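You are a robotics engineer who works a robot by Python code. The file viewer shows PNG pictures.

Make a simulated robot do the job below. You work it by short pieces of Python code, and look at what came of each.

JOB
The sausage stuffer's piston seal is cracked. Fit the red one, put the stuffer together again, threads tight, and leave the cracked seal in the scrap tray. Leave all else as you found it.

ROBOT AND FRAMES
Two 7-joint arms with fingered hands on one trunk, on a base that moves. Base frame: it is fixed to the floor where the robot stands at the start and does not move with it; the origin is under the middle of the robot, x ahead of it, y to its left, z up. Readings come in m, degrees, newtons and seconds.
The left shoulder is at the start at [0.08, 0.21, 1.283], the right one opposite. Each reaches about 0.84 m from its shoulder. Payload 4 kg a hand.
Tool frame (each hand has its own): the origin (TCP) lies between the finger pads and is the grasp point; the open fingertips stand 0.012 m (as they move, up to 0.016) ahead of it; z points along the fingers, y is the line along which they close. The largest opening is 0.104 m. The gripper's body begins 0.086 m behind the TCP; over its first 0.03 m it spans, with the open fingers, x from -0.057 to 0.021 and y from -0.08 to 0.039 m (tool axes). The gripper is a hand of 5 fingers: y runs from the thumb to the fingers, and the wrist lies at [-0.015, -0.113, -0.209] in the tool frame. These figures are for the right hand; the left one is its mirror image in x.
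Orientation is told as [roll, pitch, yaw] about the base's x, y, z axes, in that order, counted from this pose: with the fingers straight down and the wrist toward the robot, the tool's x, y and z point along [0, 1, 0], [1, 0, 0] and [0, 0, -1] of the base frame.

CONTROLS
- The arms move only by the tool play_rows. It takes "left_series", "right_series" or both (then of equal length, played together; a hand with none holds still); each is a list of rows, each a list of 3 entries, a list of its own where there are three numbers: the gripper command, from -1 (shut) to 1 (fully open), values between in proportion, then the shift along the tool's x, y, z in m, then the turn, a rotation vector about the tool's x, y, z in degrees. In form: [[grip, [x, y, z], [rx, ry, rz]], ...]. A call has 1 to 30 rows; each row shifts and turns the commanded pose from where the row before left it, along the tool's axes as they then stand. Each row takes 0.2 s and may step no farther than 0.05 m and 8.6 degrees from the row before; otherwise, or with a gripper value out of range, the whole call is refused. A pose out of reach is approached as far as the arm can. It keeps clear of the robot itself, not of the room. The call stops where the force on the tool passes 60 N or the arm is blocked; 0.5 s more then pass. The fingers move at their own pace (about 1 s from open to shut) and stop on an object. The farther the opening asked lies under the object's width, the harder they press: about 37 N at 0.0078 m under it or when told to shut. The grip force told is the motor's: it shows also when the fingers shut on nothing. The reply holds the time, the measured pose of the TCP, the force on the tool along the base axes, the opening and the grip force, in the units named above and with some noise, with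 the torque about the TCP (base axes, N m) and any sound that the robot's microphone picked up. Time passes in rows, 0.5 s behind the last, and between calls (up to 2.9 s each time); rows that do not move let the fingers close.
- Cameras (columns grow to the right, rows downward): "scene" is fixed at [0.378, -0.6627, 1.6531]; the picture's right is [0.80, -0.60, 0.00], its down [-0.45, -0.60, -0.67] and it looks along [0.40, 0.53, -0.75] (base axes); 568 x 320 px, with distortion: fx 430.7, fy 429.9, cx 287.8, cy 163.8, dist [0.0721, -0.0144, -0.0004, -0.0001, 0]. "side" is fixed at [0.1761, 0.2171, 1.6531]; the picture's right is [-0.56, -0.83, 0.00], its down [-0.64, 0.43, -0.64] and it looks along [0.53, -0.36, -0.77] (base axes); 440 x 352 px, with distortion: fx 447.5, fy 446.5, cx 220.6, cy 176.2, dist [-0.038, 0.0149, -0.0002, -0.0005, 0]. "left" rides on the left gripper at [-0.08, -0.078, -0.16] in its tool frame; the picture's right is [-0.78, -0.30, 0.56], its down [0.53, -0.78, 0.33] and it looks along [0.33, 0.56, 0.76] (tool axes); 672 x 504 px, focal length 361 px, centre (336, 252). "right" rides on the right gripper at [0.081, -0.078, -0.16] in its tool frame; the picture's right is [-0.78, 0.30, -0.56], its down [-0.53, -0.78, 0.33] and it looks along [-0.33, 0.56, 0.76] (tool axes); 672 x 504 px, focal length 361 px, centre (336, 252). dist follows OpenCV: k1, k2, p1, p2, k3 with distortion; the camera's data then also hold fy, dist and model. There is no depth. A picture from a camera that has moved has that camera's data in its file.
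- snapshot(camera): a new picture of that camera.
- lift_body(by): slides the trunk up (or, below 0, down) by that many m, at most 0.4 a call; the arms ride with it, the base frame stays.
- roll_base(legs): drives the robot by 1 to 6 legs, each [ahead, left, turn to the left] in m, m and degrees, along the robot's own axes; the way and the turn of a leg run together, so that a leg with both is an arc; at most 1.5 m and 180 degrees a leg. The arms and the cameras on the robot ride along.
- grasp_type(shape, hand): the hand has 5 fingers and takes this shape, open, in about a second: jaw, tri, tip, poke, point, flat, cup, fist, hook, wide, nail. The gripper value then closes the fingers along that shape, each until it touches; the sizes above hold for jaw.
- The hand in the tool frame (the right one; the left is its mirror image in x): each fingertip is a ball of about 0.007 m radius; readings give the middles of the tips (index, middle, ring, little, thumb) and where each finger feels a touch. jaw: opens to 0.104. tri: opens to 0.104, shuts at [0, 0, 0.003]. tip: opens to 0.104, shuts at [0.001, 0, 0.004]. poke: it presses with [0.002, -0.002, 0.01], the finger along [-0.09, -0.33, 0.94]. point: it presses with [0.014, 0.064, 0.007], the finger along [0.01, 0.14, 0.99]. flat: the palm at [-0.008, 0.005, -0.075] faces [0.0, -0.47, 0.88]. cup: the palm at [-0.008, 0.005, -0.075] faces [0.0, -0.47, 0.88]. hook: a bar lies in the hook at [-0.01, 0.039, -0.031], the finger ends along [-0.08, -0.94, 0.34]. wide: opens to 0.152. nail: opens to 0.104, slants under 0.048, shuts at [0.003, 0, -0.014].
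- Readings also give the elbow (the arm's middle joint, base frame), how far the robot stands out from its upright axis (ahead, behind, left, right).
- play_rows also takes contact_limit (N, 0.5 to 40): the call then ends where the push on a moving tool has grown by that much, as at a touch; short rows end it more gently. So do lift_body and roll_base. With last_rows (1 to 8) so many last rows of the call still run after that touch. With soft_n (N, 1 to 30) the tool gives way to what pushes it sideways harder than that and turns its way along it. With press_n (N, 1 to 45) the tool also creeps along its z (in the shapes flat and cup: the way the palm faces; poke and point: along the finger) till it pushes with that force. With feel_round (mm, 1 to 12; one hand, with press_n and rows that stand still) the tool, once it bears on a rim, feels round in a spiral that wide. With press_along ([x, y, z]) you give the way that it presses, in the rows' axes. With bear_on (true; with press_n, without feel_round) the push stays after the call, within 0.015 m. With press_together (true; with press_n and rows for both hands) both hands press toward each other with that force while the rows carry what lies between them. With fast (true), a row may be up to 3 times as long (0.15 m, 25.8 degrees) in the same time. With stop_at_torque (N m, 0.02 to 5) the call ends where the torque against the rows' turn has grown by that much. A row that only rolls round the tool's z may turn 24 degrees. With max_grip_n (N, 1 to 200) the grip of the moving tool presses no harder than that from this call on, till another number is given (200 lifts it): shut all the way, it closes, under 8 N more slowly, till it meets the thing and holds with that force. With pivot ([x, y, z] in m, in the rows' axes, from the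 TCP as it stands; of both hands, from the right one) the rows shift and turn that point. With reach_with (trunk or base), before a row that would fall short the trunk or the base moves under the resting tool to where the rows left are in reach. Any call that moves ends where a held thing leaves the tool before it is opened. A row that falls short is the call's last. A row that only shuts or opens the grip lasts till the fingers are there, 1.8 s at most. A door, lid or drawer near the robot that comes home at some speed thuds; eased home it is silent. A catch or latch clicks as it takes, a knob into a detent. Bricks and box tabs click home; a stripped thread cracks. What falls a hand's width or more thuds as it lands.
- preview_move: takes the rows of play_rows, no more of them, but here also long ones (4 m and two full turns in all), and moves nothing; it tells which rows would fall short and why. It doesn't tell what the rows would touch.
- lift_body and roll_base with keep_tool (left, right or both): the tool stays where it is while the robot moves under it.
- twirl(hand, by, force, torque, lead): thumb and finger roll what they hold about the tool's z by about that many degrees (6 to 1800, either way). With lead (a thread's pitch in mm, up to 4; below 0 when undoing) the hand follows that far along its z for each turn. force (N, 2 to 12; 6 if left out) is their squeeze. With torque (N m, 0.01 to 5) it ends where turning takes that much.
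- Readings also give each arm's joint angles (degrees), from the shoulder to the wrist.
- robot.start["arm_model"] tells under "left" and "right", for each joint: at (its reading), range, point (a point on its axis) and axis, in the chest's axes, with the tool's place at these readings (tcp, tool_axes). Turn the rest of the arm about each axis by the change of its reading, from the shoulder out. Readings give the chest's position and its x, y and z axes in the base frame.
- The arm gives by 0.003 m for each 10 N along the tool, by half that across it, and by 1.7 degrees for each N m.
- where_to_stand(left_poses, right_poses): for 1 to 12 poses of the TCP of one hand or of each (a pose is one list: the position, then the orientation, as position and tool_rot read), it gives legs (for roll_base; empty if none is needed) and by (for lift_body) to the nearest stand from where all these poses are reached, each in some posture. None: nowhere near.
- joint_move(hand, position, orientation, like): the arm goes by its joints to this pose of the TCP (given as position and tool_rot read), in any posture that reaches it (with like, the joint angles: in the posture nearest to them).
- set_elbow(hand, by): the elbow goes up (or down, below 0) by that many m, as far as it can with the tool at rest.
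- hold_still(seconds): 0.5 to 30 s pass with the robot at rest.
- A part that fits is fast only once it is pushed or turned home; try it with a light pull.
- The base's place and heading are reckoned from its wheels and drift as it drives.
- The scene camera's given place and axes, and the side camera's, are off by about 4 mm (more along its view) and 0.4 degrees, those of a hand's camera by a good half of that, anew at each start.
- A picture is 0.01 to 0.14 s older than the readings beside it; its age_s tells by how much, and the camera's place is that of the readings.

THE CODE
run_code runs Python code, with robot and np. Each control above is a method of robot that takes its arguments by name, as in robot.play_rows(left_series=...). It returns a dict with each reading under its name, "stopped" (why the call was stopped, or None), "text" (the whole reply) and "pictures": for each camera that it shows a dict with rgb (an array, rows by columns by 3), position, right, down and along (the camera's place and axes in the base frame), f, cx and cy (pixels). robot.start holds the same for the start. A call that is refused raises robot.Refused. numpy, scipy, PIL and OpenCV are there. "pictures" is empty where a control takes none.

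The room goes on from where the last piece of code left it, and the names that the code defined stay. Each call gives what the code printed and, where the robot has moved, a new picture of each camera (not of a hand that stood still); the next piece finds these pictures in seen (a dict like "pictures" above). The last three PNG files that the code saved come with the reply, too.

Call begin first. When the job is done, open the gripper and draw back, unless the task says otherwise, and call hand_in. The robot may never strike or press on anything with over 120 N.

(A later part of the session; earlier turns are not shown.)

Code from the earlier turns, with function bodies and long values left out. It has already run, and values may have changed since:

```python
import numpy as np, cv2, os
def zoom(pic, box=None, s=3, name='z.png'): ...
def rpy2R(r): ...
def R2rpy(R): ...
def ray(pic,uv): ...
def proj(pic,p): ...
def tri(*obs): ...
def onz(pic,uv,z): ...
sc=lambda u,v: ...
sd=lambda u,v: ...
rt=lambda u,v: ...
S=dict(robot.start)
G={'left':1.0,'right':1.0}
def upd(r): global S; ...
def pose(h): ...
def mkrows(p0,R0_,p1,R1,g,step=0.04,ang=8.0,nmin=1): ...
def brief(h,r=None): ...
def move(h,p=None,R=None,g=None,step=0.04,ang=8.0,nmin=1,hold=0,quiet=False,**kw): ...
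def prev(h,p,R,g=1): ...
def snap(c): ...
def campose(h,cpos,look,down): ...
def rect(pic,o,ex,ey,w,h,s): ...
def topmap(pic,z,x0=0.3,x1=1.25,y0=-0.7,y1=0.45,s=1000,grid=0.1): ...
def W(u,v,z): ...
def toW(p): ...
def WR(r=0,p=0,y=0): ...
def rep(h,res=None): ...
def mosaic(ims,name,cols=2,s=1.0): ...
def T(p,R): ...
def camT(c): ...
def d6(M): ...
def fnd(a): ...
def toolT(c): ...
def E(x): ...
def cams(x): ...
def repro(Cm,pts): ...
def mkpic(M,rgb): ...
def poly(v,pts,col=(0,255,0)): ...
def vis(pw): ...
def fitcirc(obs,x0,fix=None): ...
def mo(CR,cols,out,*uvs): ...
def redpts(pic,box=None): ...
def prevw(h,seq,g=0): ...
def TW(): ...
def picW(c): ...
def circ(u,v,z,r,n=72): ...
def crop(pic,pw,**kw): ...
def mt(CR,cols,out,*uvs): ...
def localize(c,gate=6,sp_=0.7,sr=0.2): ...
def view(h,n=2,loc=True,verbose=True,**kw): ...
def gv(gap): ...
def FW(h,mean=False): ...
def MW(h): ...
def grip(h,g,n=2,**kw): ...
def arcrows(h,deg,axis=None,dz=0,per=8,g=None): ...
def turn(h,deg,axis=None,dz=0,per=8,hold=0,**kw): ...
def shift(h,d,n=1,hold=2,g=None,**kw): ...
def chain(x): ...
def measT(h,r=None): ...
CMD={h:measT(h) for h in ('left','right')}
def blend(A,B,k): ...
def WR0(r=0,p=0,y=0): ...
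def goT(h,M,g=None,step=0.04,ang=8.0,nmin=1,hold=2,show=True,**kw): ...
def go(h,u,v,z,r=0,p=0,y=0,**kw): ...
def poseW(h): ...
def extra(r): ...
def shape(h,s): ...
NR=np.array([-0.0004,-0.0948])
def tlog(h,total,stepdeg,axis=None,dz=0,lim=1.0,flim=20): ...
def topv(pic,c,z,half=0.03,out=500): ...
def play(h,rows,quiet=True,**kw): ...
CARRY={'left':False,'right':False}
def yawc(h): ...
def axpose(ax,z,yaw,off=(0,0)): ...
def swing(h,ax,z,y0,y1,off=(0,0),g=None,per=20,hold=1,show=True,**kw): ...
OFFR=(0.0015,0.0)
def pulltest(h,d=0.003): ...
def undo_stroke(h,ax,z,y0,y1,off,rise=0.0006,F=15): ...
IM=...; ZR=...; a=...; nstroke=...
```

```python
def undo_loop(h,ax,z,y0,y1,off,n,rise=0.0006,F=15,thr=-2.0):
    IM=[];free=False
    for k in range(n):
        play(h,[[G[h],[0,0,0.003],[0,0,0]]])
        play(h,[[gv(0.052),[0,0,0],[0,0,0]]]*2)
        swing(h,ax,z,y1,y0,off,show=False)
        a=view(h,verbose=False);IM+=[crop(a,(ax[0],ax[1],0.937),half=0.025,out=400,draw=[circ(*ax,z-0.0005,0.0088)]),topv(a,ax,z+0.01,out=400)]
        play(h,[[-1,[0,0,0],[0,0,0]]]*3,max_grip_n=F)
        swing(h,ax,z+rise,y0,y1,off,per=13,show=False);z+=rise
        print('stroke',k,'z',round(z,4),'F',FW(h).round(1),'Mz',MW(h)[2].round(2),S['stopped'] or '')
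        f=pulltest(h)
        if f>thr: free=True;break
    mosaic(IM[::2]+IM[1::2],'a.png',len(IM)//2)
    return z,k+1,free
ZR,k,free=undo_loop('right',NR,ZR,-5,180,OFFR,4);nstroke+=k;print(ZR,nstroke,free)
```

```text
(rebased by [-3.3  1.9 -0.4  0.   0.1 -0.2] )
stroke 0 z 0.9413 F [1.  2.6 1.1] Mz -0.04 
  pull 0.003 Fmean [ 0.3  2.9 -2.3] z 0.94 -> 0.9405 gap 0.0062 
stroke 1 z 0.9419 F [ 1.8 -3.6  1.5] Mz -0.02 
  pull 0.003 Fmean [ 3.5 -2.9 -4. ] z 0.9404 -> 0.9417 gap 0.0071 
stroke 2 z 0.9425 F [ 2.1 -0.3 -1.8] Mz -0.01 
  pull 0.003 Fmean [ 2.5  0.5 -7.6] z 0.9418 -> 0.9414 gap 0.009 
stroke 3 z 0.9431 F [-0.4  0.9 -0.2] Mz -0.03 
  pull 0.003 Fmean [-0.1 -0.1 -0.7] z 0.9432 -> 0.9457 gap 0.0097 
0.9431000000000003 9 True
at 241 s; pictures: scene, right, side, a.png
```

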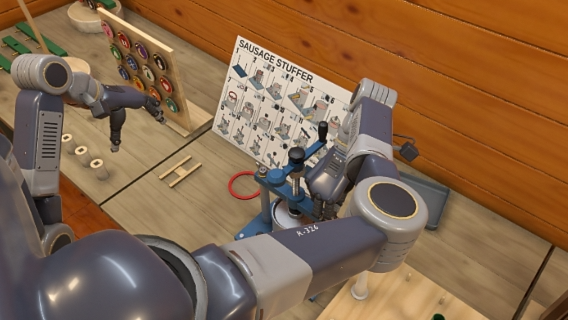

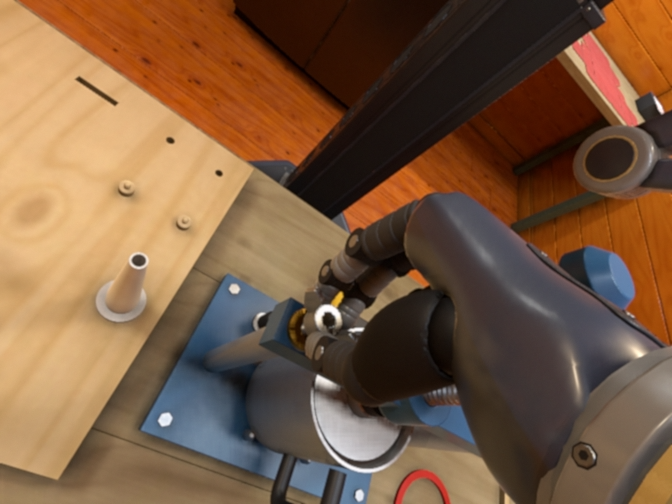

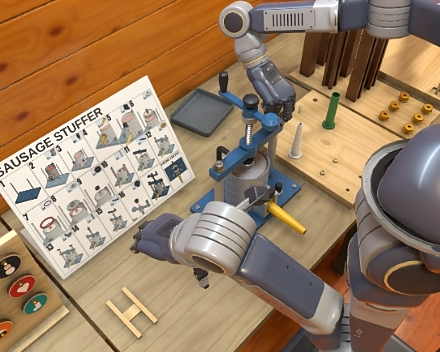

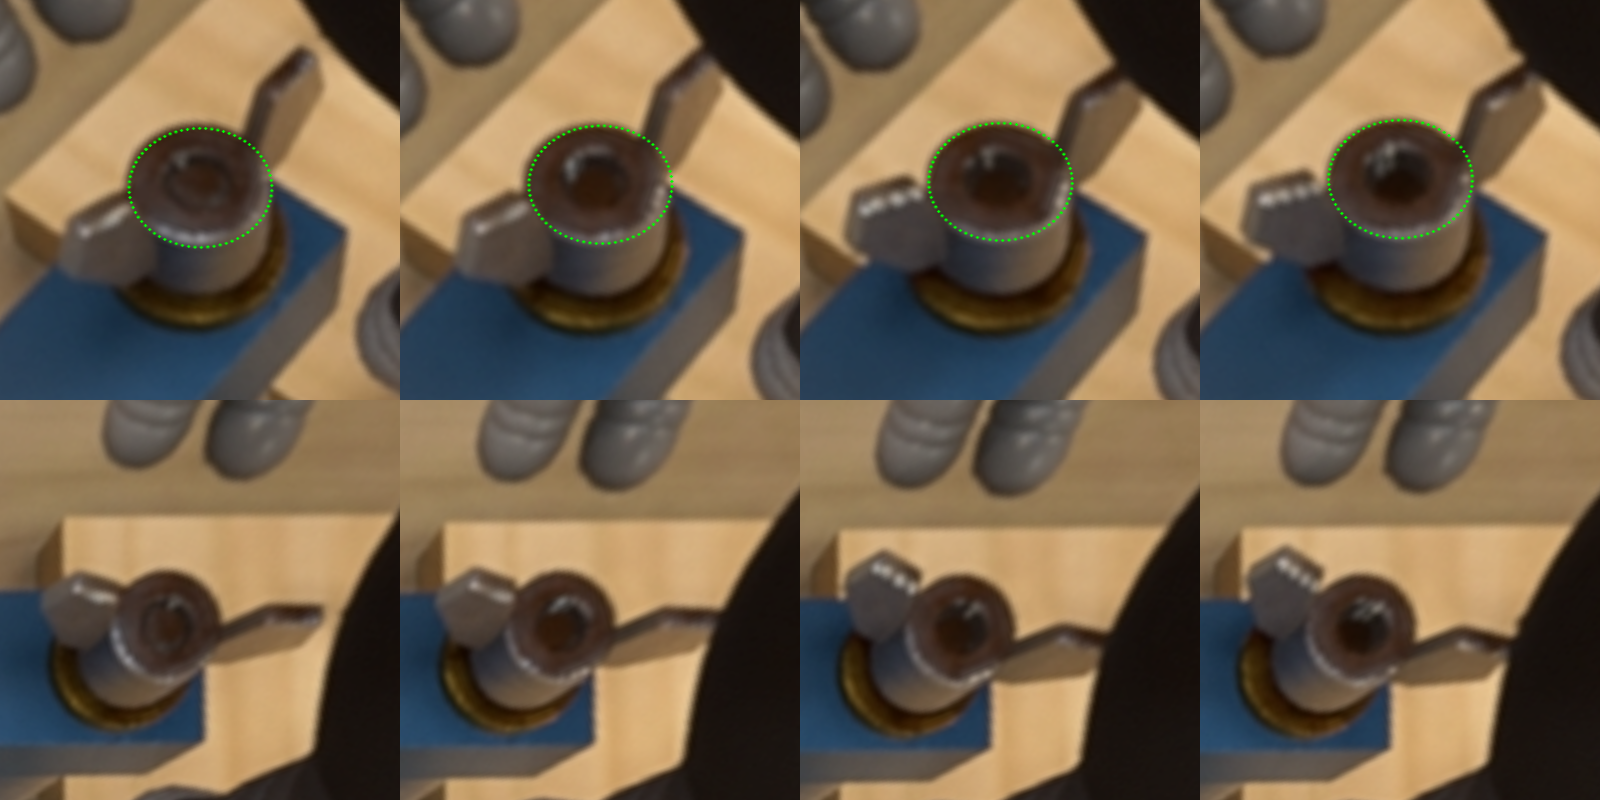

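```python
a=view('right',verbose=False)
shift('right',[0,0,0.008],n=4,contact_limit=5)
shift('right',[0,0,0.015],n=3,contact_limit=5)
b=view('right',verbose=False)
CARRY['right']=True
p,R=poseW('right')
swing('right',p[:2],p[2],180,30,per=12)
c=view('right')
l=view('left')
mosaic([crop(x,x['tool'][:3,3],half=0.03,out=500) for x in (a,b,c)],'a.png',3)
```

```text
right t 242.9 W [ 0.0009 -0.0933  0.9533] rpy [  0.2   0.  179.6] F [-0.1 -0.3 -0.4] M [-0.   -0.01  0.05] gap 0.0098 gf 10.9 stop None
   >> right_touch: [[0.0057, 0.0077, 0.0043], [-0.0053, 0.0048, 0.0035], -, -, [0.0004, -0.0075, 0.0034]]
right t 244.4 W [ 0.0004 -0.0935  0.9697] rpy [  0.3   0.  179.6] F [-0.   0.4 -0.7] M [-0.03  0.01  0.02] gap 0.0098 gf 10.5 stop None
   >> right_touch: [[0.0064, 0.0081, 0.0044], [-0.0062, 0.0055, 0.004], -, -, [0.0003, -0.0076, 0.0026]]
right t 247.5 W [-0.0012 -0.0937  0.968 ] rpy [-0.2  0.1 29.5] F [0.7 0.6 0.3] M [-0.   -0.01 -0.01] gap 0.0097 gf 10.6 stop None
   >> right_touch: [[0.0049, 0.008, 0.0027], [-0.0045, 0.0055, 0.0032], -, -, [-0.0003, -0.008, 0.0028]]
  loc right n 27 tool W [-0.0003 -0.0933  0.9688] rpy [-0.14  0.08 29.45] corr mm [-0.2 -0.3  0.2]
  loc left n 156 tool W [-0.1386  0.3303  0.9984] rpy [-0.16  0.34  0.13] corr mm [ 0.5 -0.3 -0.2]
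at 248 s; pictures: scene, right, side, a.png
```

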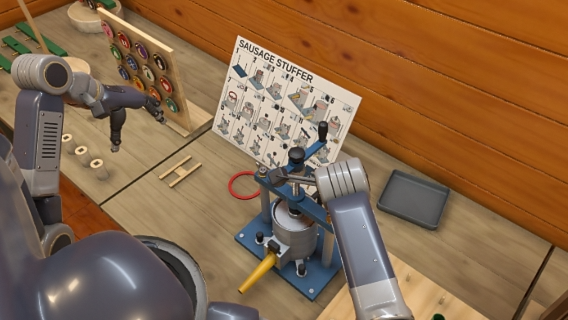

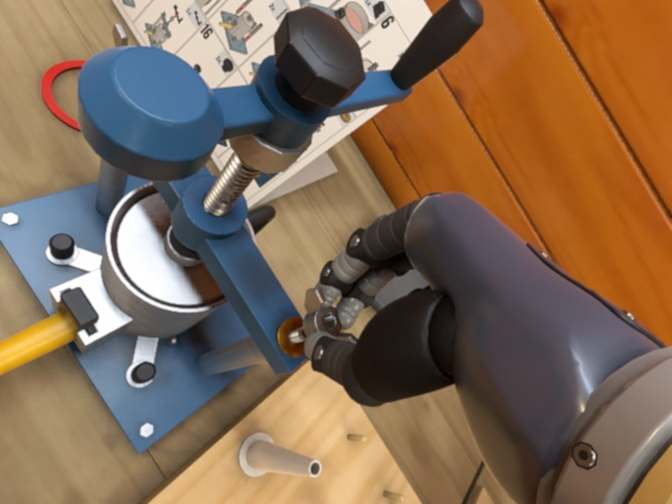

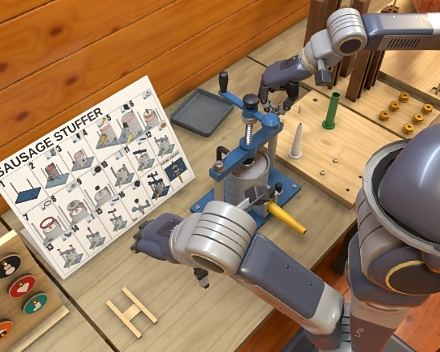

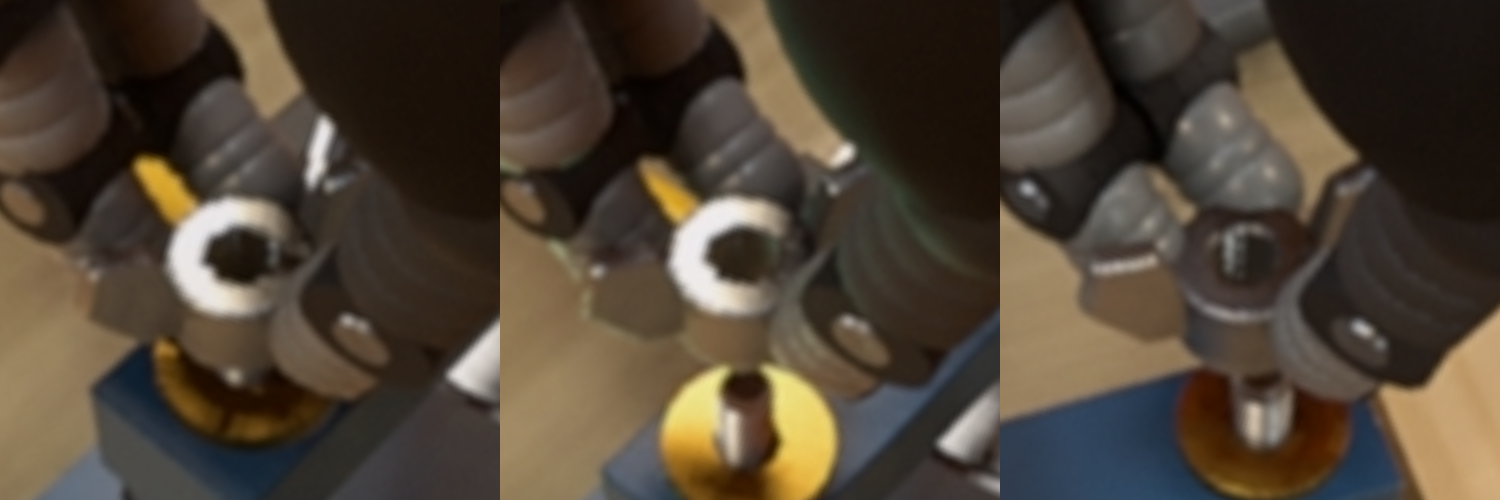

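```python
NUTREF=c
go('right',-0.03,-0.15,0.98,0,0,30)
go('right',-0.14,-0.10,0.90,0,0,20)
go('right',-0.14,-0.09,0.755,0,0,20)
a=view('right')
go('right',-0.14,-0.09,0.738,0,0,20,step=0.01,contact_limit=3)
def descend(h,dmax,step=0.001,f=1.5,show=True):
    f0=FW(h,True)[2] if h+'_mean force' in S else FW(h)[2]
    p,R=poseW(h);d=[float(x) for x in R.T@np.array([0,0,-step])]
    for i in range(int(round(dmax/step))):
        r=play(h,[[G[h],d,[0,0,0]]]+[[G[h],[0,0,0],[0,0,0]]]*3)
        F=FW(h,True)
        if show: print('  z cmd %.4f meas %.4f'%(CMD[h][2,3],measT(h,r)[2,3]),F.round(1))
        if F[2]-f0>f or r['stopped']: return True
    return False
descend('right',0.009)
```

```text
right t 248.8 W [-0.0294 -0.1503  0.9811] rpy [-0.1  0.1 29.6] F [-0.1  0.2 -0.7] M [ 0.03 -0.01 -0.06] gap 0.0096 gf 10.8 stop None
   >> right_touch: [[0.0064, 0.0077, 0.0024], [-0.0055, 0.0047, 0.0036], -, -, [-0.0002, -0.0074, 0.0029]]
right t 250.2 W [-0.1401 -0.1006  0.8995] rpy [ 0.  -0.1 20. ] F [ 0.   0.1 -0.2] M [-0.03  0.01  0.03] gap 0.0095 gf 10.8 stop None
   >> right_touch: [[0.0055, 0.0079, 0.0035], [-0.0042, 0.0055, 0.0039], -, -, [-0.0004, -0.0081, 0.0034]]
right t 251.5 W [-0.1416 -0.0885  0.7565] rpy [ 0.1  0.1 19.9] F [-0.2 -0.3 -0.2] M [-0.03  0.01  0.  ] gap 0.0091 gf 10.8 stop None
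   >> right_touch: [[0.0063, 0.0082, 0.0029], [-0.0059, 0.0047, 0.0042], -, -, [-0.0003, -0.0079, 0.0032]]
  loc right n 9 tool W [-0.1403 -0.0886  0.7565] rpy [ 0.02  0.08 19.82] corr mm [ 0.7 -0.3  0.7]
right t 252.8 W [-0.1401 -0.0891  0.7379] rpy [ 0.   0.1 19.9] F [-0.6  0.1  0.6] M [-0.02 -0.03 -0.01] gap 0.01 gf 10.0 stop None
   >> right_touch: [[0.0061, 0.0082, 0.0029], [-0.0046, 0.006, 0.004], -, -, [0.0008, -0.0076, 0.0024]]
  z cmd 0.7370 meas 0.7371 [ 0.3 -0.3 -0.7]
  z cmd 0.7361 meas 0.7365 [-0.2  0.2 -0.4]
  z cmd 0.7352 meas 0.7354 [ 0.2 -0.1 -0.2]
  z cmd 0.7341 meas 0.7337 [-0.5  0.1 -0.2]
  z cmd 0.7332 meas 0.7337 [ 0.1  0.3 -0.2]
  z cmd 0.7322 meas 0.7323 [ 0.3 -0.1 -0.3]
  z cmd 0.7312 meas 0.7316 [-0.2 -0.4  2.4]
at 259 s; pictures: scene, right, side
```

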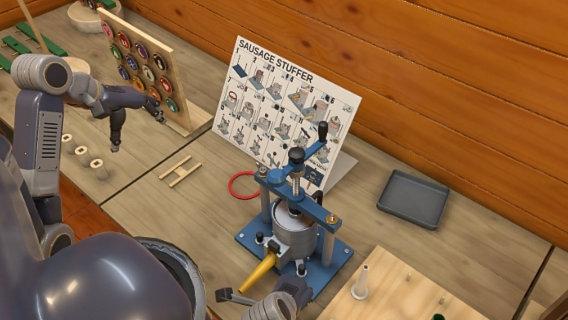

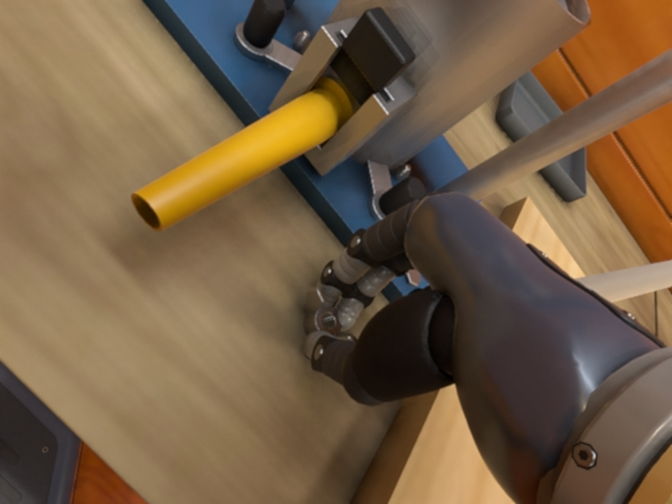

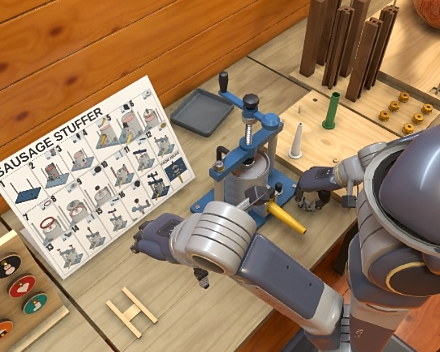

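```python
grip('right',gv(0.036));CARRY['right']=False
a=view('right',verbose=False)
shift('right',[0,0,0.04],n=2)
NUTR_VIEW=view('right')
go('right',-0.14,-0.14,0.92,0,0,10);go('right',-0.16,-0.27,0.98,0,0,0)
shape('left','tri')
NL=np.array([-0.0008,0.0952])
go('left',-0.02,0.20,1.02,0,0,0,g=gv(0.04))
go('left',NL[0],0.12,0.99,0,0,-20)
go('left',NL[0],NL[1],0.97,0,0,-20)
l=view('left')
swing('left',NL,0.97,-20,-180)
l2=view('left')
mosaic([crop(NUTR_VIEW,(-0.14,-0.09,0.73),half=0.03,out=500)]+[crop(x,(0,0.095,0.935),half=0.03,out=500,draw=[circ(*NL,0.937,0.0088),circ(*NL,0.9247,0.012)]) for x in (l,l2)],'a.png',3)
```

```text
right t 261.2 W [-0.1402 -0.0899  0.7318] rpy [ 0.   0.  19.9] F [1.8 1.3 2.7] M [ 0.01 -0.07  0.02] gap 0.0404 gf 4.6 stop None
   >> right_touch: [[0.0132, 0.0313, 0.0118], [-0.013, 0.0238, 0.0119], -, -, -]
right t 262.2 W [-0.141  -0.0898  0.77  ] rpy [ 0.   0.1 19.9] F [ 0.4 -0.5  0.4] M [ 0.01  0.01 -0.01] gap 0.0347 gf 0.1 stop None
  loc right n 9 tool W [-0.1392 -0.0895  0.7705] rpy [ 0.06  0.06 19.9 ] corr mm [0.  0.3 0.2]
right t 263.5 W [-0.1389 -0.1394  0.9201] rpy [ 0.2  0.3 10. ] F [-0.  -0.2 -0.7] M [-0.02  0.02  0.  ] gap 0.0349 gf 0.2 stop None
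right t 265.4 W [-0.1616 -0.2712  0.9809] rpy [0.3 0.1 0. ] F [0.6 0.2 0.6] M [-0.02 -0.01  0.01] gap 0.0349 gf 0.2 stop None
left t 269.0 W [-0.0199  0.2017  1.0205] rpy [0.3 0.3 0.1] F [0.3 0.9 0.2] M [-0.01  0.01  0.01] gap 0.0386 gf 0.1 stop None
left t 270.1 W [-0.0011  0.1192  0.9878] rpy [  0.2   0.2 -20.1] F [-0.4  0.1 -0.3] M [0.   0.02 0.01] gap 0.0387 gf 0.0 stop None
left t 271.0 W [-0.0014  0.0959  0.9708] rpy [  0.1   0.1 -20. ] F [-0.2  0.2  0.2] M [-0.01  0.02 -0.03] gap 0.0387 gf 0.0 stop None
  loc left n 43 tool W [-0.0011  0.0956  0.9702] rpy [  0.07   0.06 -19.98] corr mm [-0.  -0.1 -0.3]
left t 273.4 W [-0.0008  0.0962  0.9703] rpy [   0.     0.1 -179.8] F [-0.5  0.2 -0.4] M [-0.01  0.03 -0.01] gap 0.0387 gf 0.0 stop None
  loc left n 4 tool W [-0.0008  0.096   0.9705] rpy [  -0.19    0.13 -179.75] corr mm [0. 0. 0.]
at 273 s; pictures: scene, right, left, side, a.png
```

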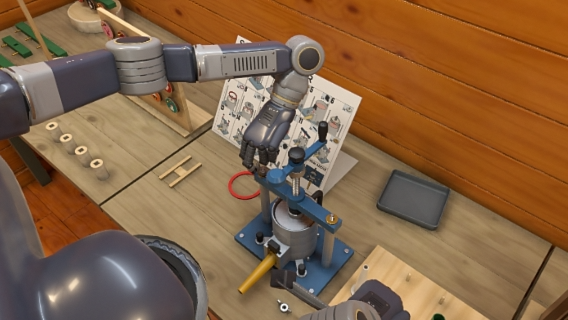

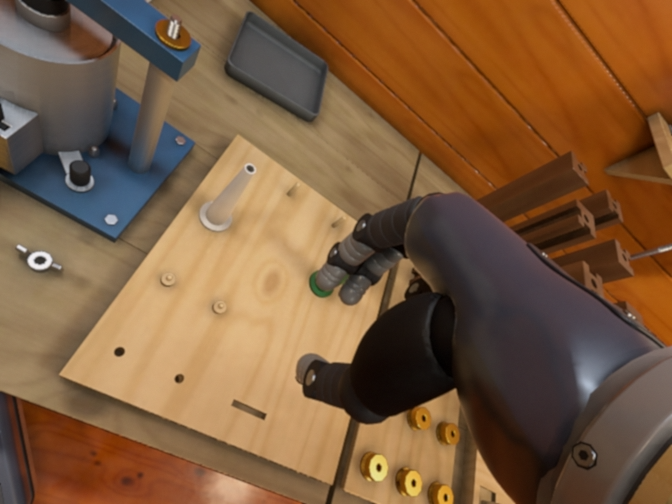

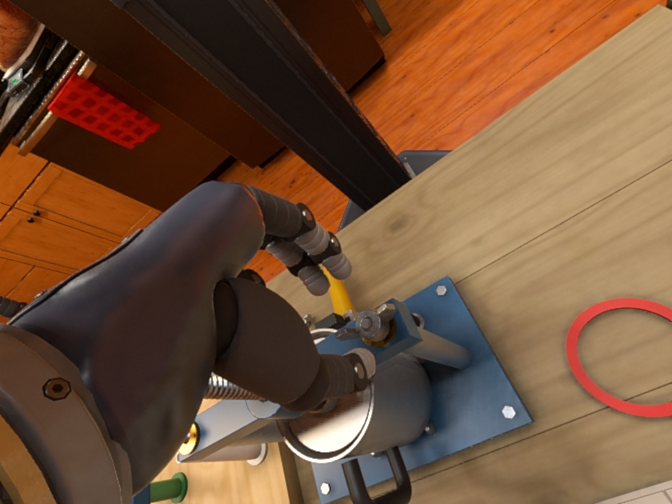

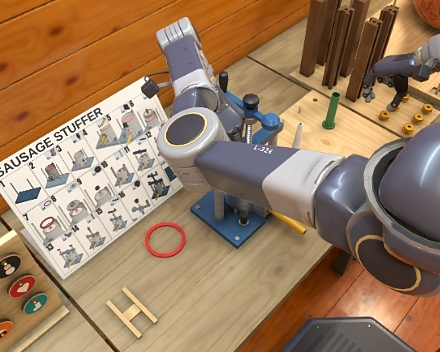

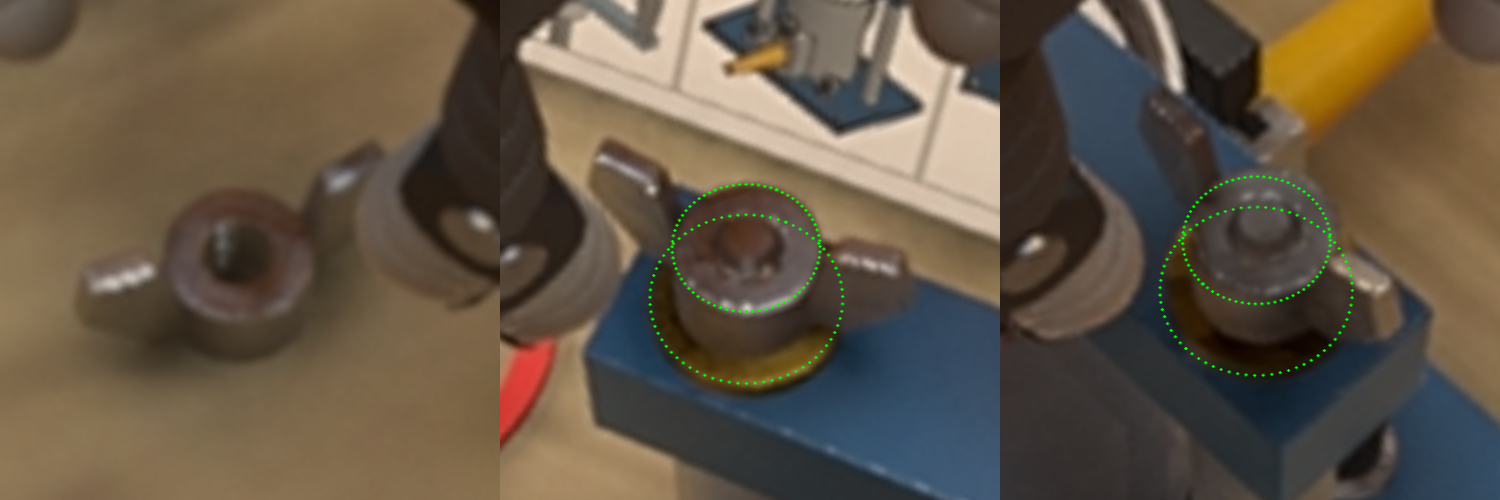

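```python
OFFL=(-0.001,0.0);NL=np.array([-0.001,0.0955])
goT('left',axpose(NL,0.9375,-180,OFFL),step=0.01,contact_limit=6)
grip('left',-1,n=4,max_grip_n=15)
def Mavg(h,n=4):
    L=[]
    for i in range(n):
        upd(robot.hold_still(seconds=0.5));L.append(np.r_[FW(h,True),MW(h)])
    return np.mean(L,0)
def axtorque(h,ax,n=4):
    m=Mavg(h,n);p=measT(h)[:3,3]
    return m[5]+(p[0]-ax[0])*m[1]-(p[1]-ax[1])*m[0],m[:3]
print(axtorque('left',NL))
for i in range(12):
    play('left',arcrows('left',4,NL))
    t,F=axtorque('left',NL,3);print(round(R2rpy(measT('left')[:3,:3])[2],1),round(t,3),F.round(1),S['left_gripper_force'])
a=view('left',verbose=False)
mosaic([crop(a,(0,0.095,0.935),half=0.03,out=600),topv(a,NL,0.947,out=600)],'a.png',2)
```

```text
left t 275.2 W [0.0001 0.0943 0.9377] rpy [   0.     0.2 -179.8] F [ 0.4 -0.8  0.1] M [-0.01 -0.01  0.01] gap 0.0387 gf 0.0 stop None
left t 277.4 W [0.0004 0.0938 0.9374] rpy [   0.     0.1 -179.8] F [ 0.1 -1.1  0.2] M [-0.03 -0.   -0.03] gap 0.0103 gf 10.5 stop None
   >> left_touch: [[-0.0074, 0.009, 0.0038], [0.0049, 0.0084, 0.0029], -, -, [-0.0012, -0.0069, 0.0026]]
(np.float64(0.007975890719974297), array([ 0.1744, -1.6805,  0.045 ]))
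-176.2 -0.031 [ 0.5 -1.6  0.2] 14.3
-171.9 -0.026 [ 0.3  0.2 -0.4] 10.8
-167.9 -0.011 [-0.2 -1.1  0.3] 10.3
-164.3 -0.049 [0.1 2.4 0. ] 14.9
-160.0 -0.05 [-1.   3.9  0.1] 15.2
-155.9 -0.109 [-1.6  4.5  0. ] 15.3
-152.1 -0.153 [-3.3  5.5 -0.1] 15.0
-148.4 -0.176 [-2.1  4.9  0.2] 15.0
-144.0 -0.042 [-2.2  3.7 -0.1] 15.1
-139.8 -0.041 [-2.1  4.4 -0. ] 14.9
-136.0 -0.045 [-2.8  5.2  0.1] 15.7
-131.9 -0.081 [-4.   5.4  0.2] 15.4
at 305 s; pictures: scene, left, side, a.png
```

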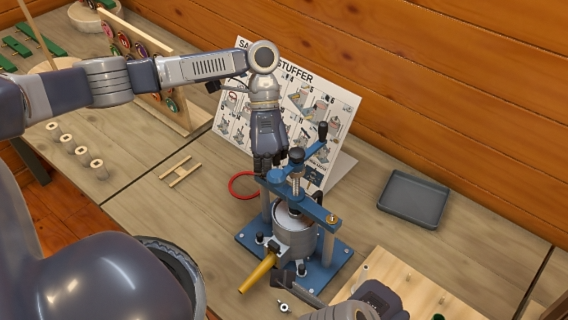

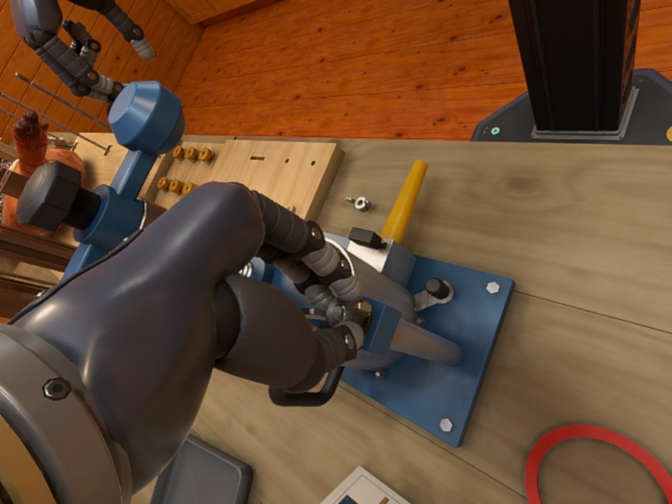

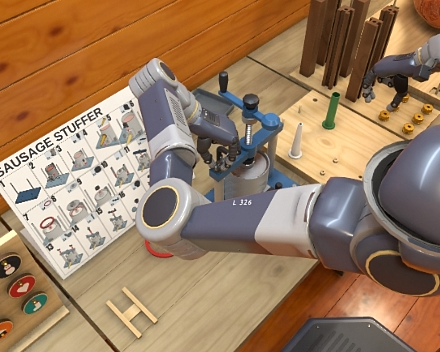

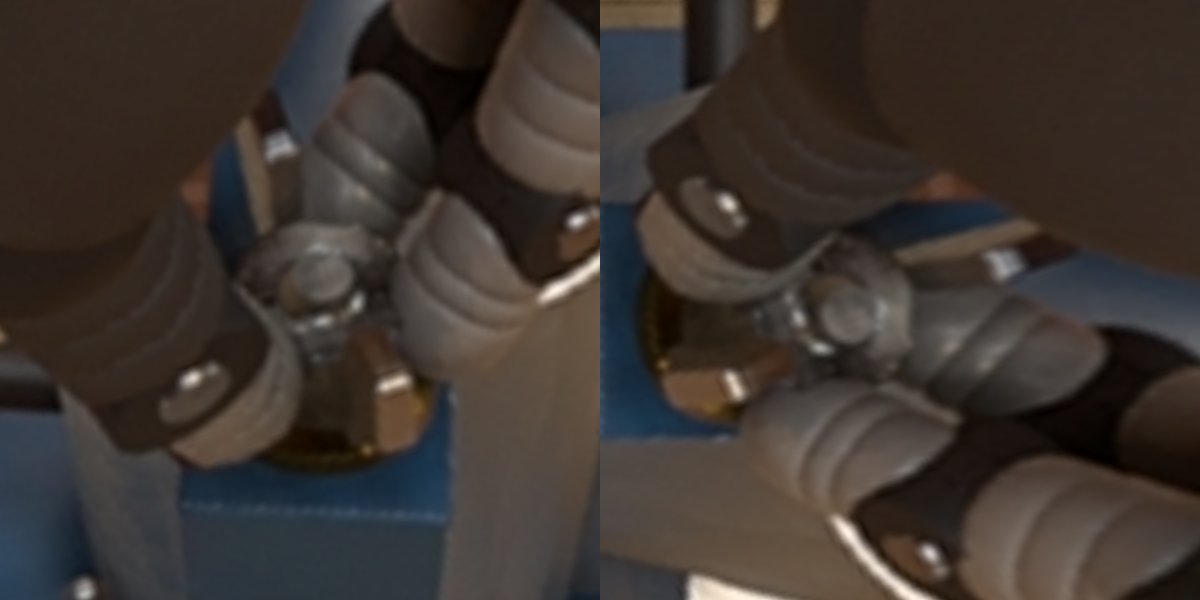

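```python
swing('left',NL,0.938,-132,10,OFFL,per=13)
f=pulltest('left')
ZL,k,free=undo_loop('left',NL,0.938,-182,10,OFFL,3);nsl=1+k;print(ZL,nsl,free)
```

```text
left t 307.5 W [-0.0019  0.0928  0.9395] rpy [-0.3  0.   9.9] F [-3.4 -0.8  0.2] M [-0.03  0.02 -0.05] gap 0.0089 gf 15.2 stop None
   >> left_touch: [[-0.0054, 0.0059, 0.0024], [0.0086, 0.007, 0.0059], -, -, [0.0013, -0.0083, 0.003]]
  pull 0.003 Fmean [-4.6 -0.5 -3.4] z 0.9395 -> 0.9398 gap 0.0094 
stroke 0 z 0.9386 F [-2.5  2.   0. ] Mz -0.03 
  pull 0.003 Fmean [-4.2  2.5 -3.4] z 0.9385 -> 0.939 gap 0.01 
stroke 1 z 0.9392 F [-3.5  0.9 -0.5] Mz -0.01 
  pull 0.003 Fmean [-2.9  1.  -3.9] z 0.9395 -> 0.9399 gap 0.0062 
stroke 2 z 0.9398 F [-3.2  2.1  0.6] Mz -0.05 
  pull 0.003 Fmean [-4.   0.7 -4.5] z 0.9387 -> 0.9396 gap 0.0068 
0.9398000000000001 4 False
at 347 s; pictures: scene, left, side, a.png
```

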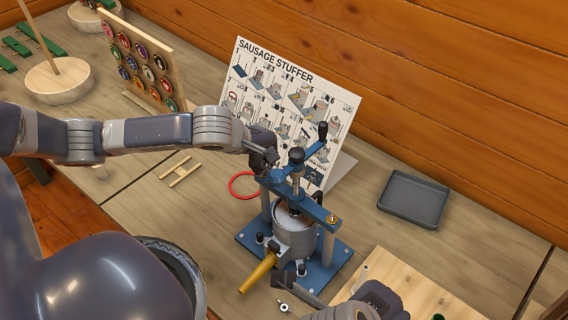

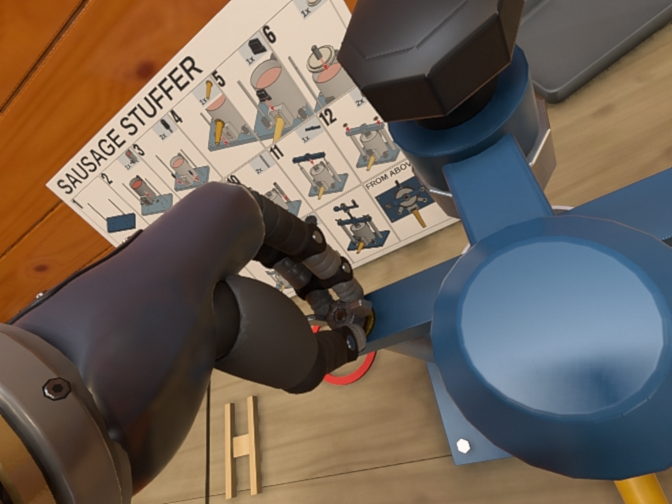

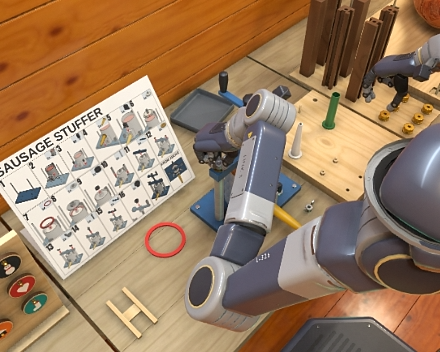

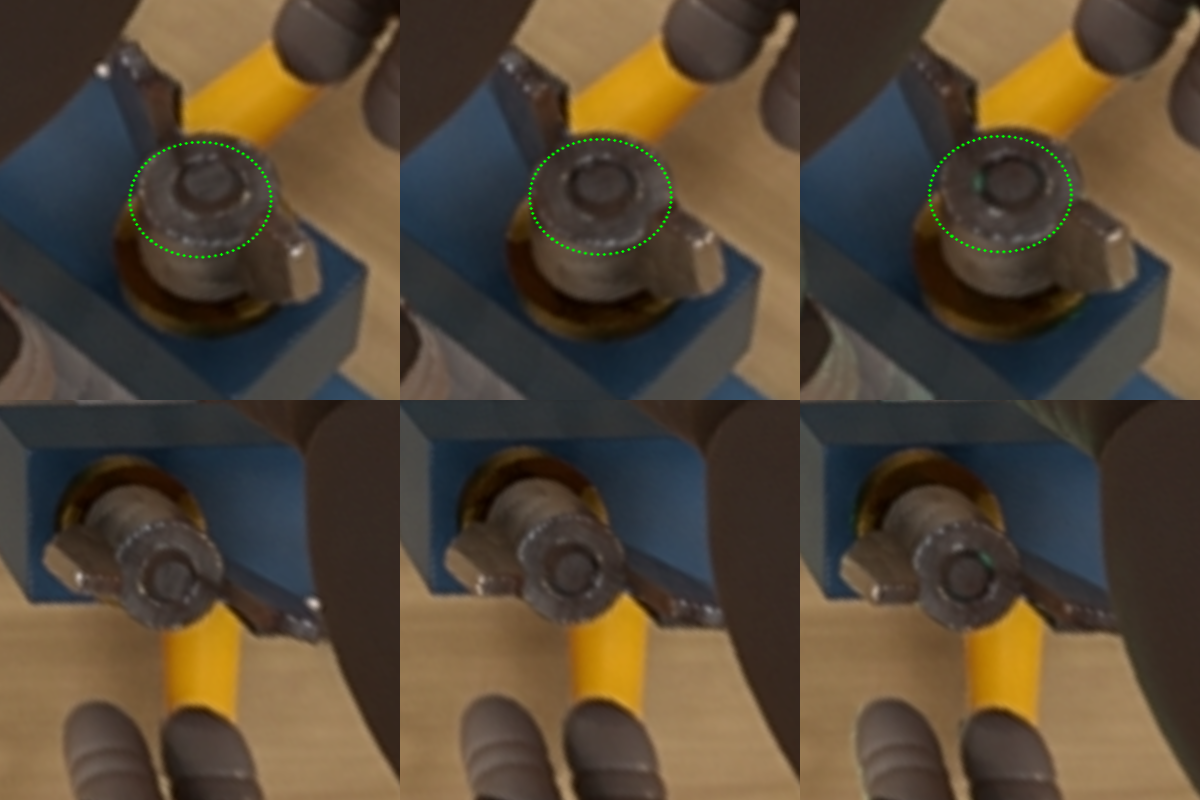

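```python
ZL,k,free=undo_loop('left',NL,ZL+0.0004,-183,10,OFFL,5,thr=-1.5);nsl+=k;print(ZL,nsl,free)
```

```text
(rebased by [0.5 0.  3.  0.1 0.2 0.2] )
stroke 0 z 0.9408 F [-3.5  3.  -3.4] Mz -0.03 
  pull 0.003 Fmean [-3.1  2.6 -7.8] z 0.9397 -> 0.9402 gap 0.0053 
stroke 1 z 0.9414 F [-4.8  3.   0. ] Mz -0.03 
  pull 0.003 Fmean [-4.3  3.3 -4.9] z 0.9418 -> 0.9406 gap 0.0085 
stroke 2 z 0.942 F [-1.7  0.2 -1.2] Mz -0.04 
  pull 0.003 Fmean [-1.8  0.4 -5.4] z 0.9432 -> 0.9437 gap 0.0074 
stroke 3 z 0.9426 F [-2.9  3.2 -0.3] Mz -0.01 
  pull 0.003 Fmean [-2.3  2.2 -1.2] z 0.9433 -> 0.9447 gap 0.0084 
0.9426000000000002 8 True
at 399 s; pictures: scene, left, side, a.png
```

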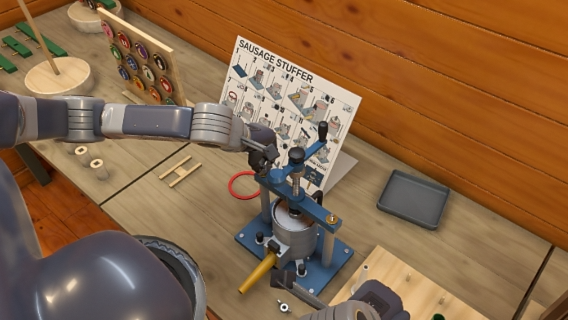

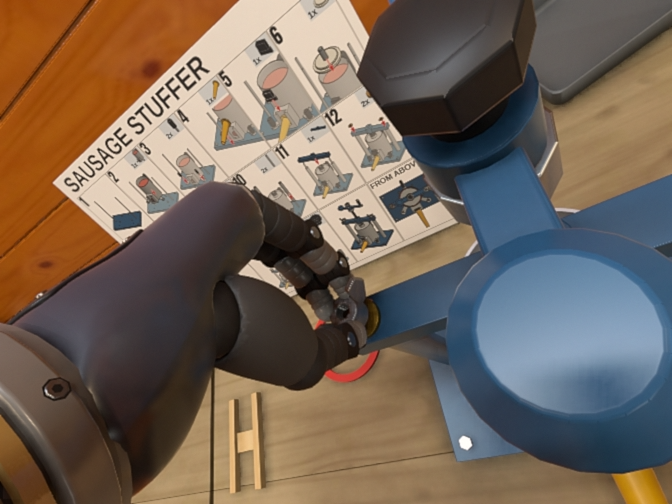

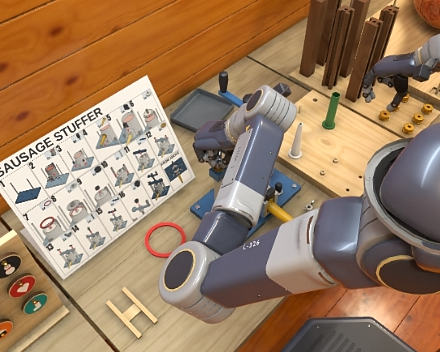

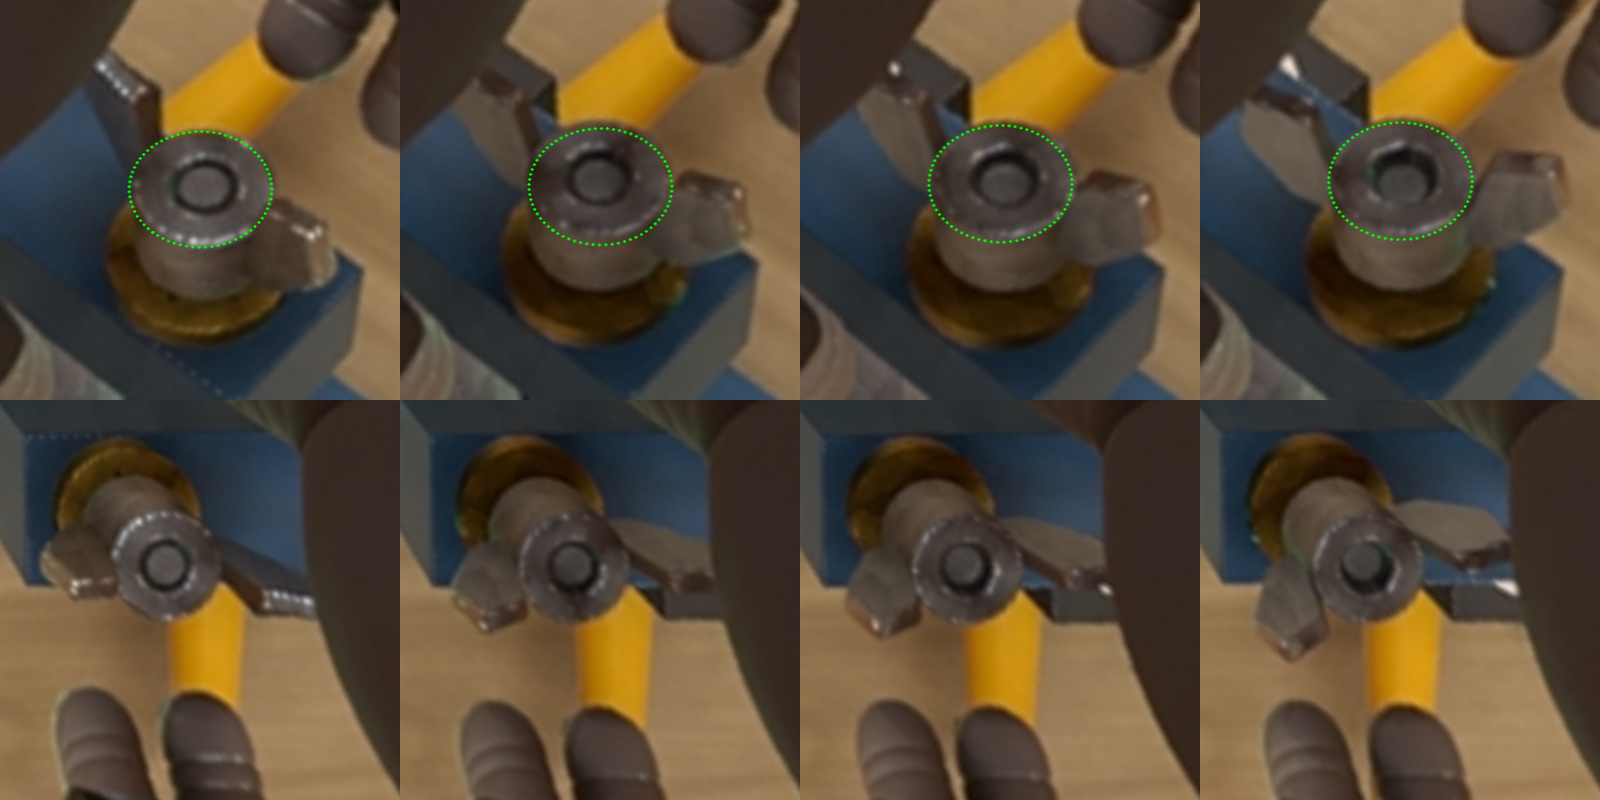

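```python
for i in range(5):
    f=pulltest('left',0.002)
    if f<-3: break
else:
    shift('left',[0,0,0.014],n=3,contact_limit=4);CARRY['left']=True
b=view('left')
mosaic([crop(b,b['tool'][:3,3],half=0.03,out=600)],'a.png',1)
```

```text
pull 0.002 Fmean [-2.4  1.8 -1.7] z 0.9447 -> 0.9469 gap 0.0084 
  pull 0.002 Fmean [-1.7  1.  -1.1] z 0.9469 -> 0.949 gap 0.0084 
  pull 0.002 Fmean [-1.3  1.  -0.5] z 0.949 -> 0.9509 gap 0.0084 
  pull 0.002 Fmean [ 0.2  0.1 -0.4] z 0.9509 -> 0.953 gap 0.0087 
  pull 0.002 Fmean [ 0.2 -0.2 -0.4] z 0.953 -> 0.9557 gap 0.0087 
left t 406.0 W [-0.0013  0.0953  0.9698] rpy [ 0.1 -0.  10.4] F [ 0.2 -0.4  0. ] M [ 0.01  0.01 -0.03] gap 0.0087 gf 10.8 stop None
   >> left_touch: [[-0.0062, 0.0086, 0.0045], [0.004, 0.0067, 0.0036], -, -, [-0.0003, -0.0067, 0.0031]]
  loc left n 175 tool W [-0.0008  0.0949  0.9695] rpy [ 0.05 -0.01 10.38] corr mm [ 0.2  0.4 -0.2]
at 406 s; pictures: scene, left, side, a.png
```

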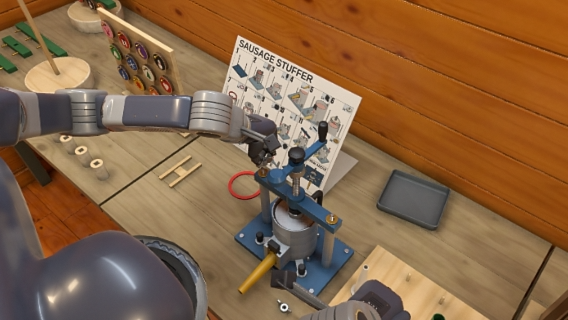

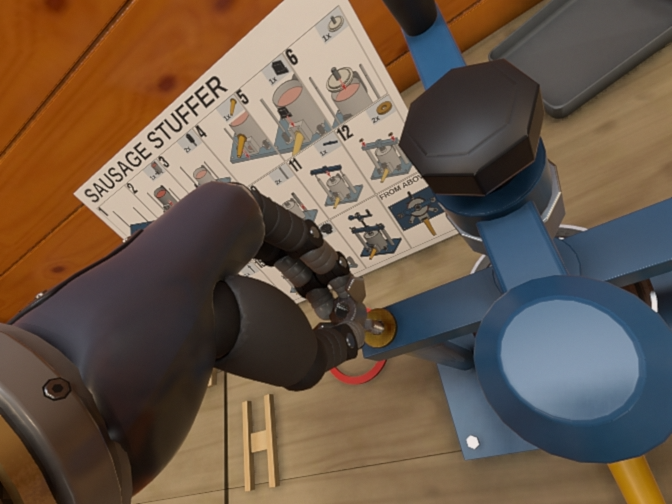

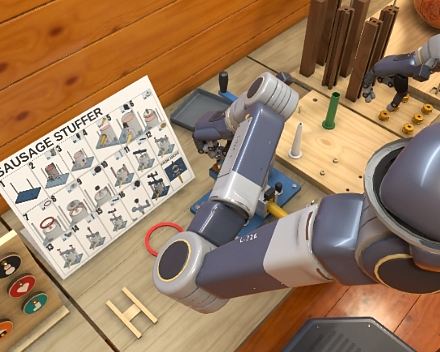

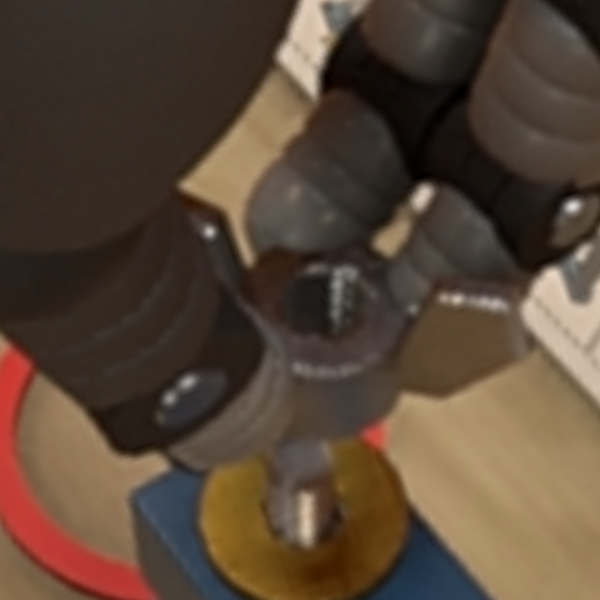

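```python
NUTREFL=b
go('left',-0.03,0.16,0.985,0,0,0,show=False)
go('left',-0.14,0.11,0.90,0,0,-20,show=False)
go('left',-0.14,0.09,0.755,0,0,-20,show=False)
go('left',-0.14,0.09,0.736,0,0,-20,step=0.01,contact_limit=3)
descend('left',0.007,step=0.0007,f=1.0)
play('left',[[G['left'],[0,0,-0.0006],[0,0,0]]])
grip('left',gv(0.028));CARRY['left']=False
shift('left',[0,0,0.04],n=3)
NUTL_VIEW=view('left')
mosaic([crop(NUTL_VIEW,(-0.14,0.09,0.73),half=0.03,out=500)],'a.png',1)
go('left',-0.14,0.14,0.92,0,0,-10,show=False)
```

```text
left t 411.5 W [-0.1398  0.0886  0.7374] rpy [  0.1  -0.1 -19.7] F [-0.2  0.1  0.2] M [ 0.01 -0.02  0.01] gap 0.0092 gf 10.2 stop None
   >> left_touch: [[-0.0055, 0.0085, 0.0042], [0.0067, 0.0055, 0.0039], -, -, [-0.0004, -0.0064, 0.003]]
  z cmd 0.7355 meas 0.7351 [ 0.  -0.1 -0.3]
  z cmd 0.7348 meas 0.7348 [ 0.4 -0.3 -0.4]
  z cmd 0.7341 meas 0.7340 [-0.1  0.3 -0.1]
  z cmd 0.7334 meas 0.7335 [ 0.1  0.  -0.5]
  z cmd 0.7328 meas 0.7331 [-0.1 -0.  -0.3]
  z cmd 0.7323 meas 0.7328 [ 0.  -0.3  0.3]
  z cmd 0.7316 meas 0.7326 [0.7 1.  3.3]
left t 420.2 W [-0.1388  0.0896  0.7314] rpy [  0.1  -0.1 -19.7] F [-0.  -0.6  0. ] M [0.01 0.01 0.  ] gap 0.0271 gf 0.0 stop None
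left t 421.4 W [-0.1388  0.0896  0.771 ] rpy [  0.1  -0.1 -19.7] F [ 0.2 -0.1  1.2] M [-0.02  0.02 -0.02] gap 0.0291 gf 0.1 stop None
  loc left n 47 tool W [-0.1388  0.0891  0.7708] rpy [  0.05  -0.17 -19.7 ] corr mm [ 0.2 -0.4  0.4]
at 423 s; pictures: scene, left, side, a.png
```

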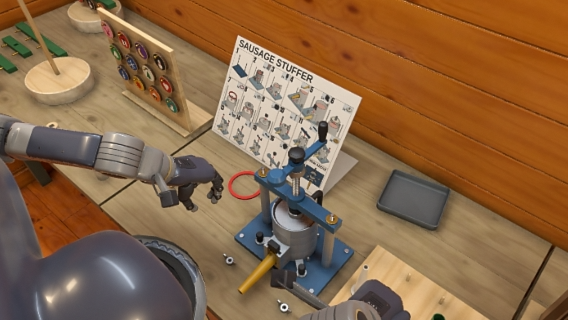

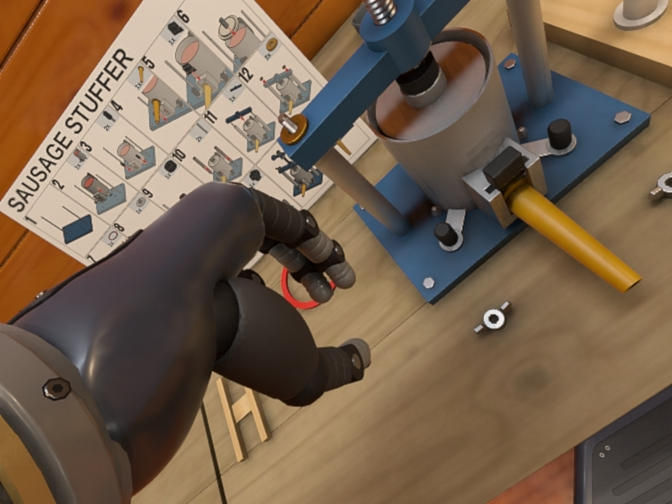

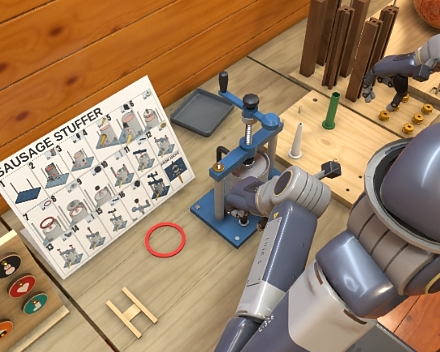

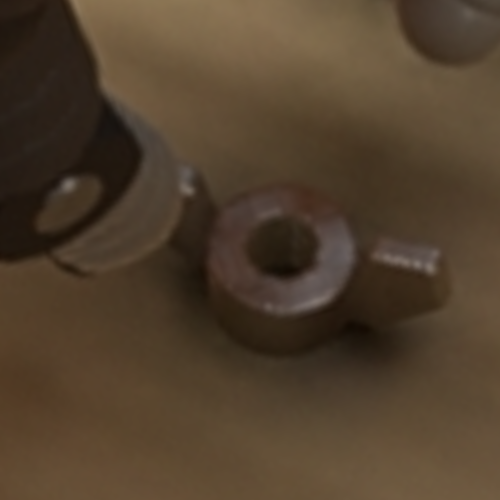

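```python
go('left',-0.10,0.20,1.10,0,0,-40,g=gv(0.06),show=False)
go('left',-0.02,0.08,1.12,0,0,-70,show=False)
k0=view('left')
go('left',0.0,0.0,1.11,0,0,-90)
k1=view('left')
mosaic([topv(k,(0,0),1.06,half=0.03,out=600) for k in (k0,k1)]+[crop(k,(0,0,1.05),half=0.035,out=600) for k in (k0,k1)],'a.png',2)
CR=[None,None]+[crop(k,(0,0,1.05),half=0.035,out=600) for k in (k0,k1)]
```

```text
loc left n 66 tool W [-0.0197  0.0799  1.1195] rpy [ -0.06  -0.23 -69.89] corr mm [ 0.2  0.2 -0.1]
left t 428.5 W [-0.0003  0.0023  1.1116] rpy [  0.2   0.1 -90.1] F [ 0.2 -0.4 -0.6] M [-0.04 -0.01  0.01] gap 0.0587 gf 0.0 stop None
  loc left n 20 tool W [-0.0005  0.0007  1.1113] rpy [  0.29   0.05 -90.19] corr mm [ 0.2 -0.1 -0.4]
at 428 s; pictures: scene, left, side, a.png
```

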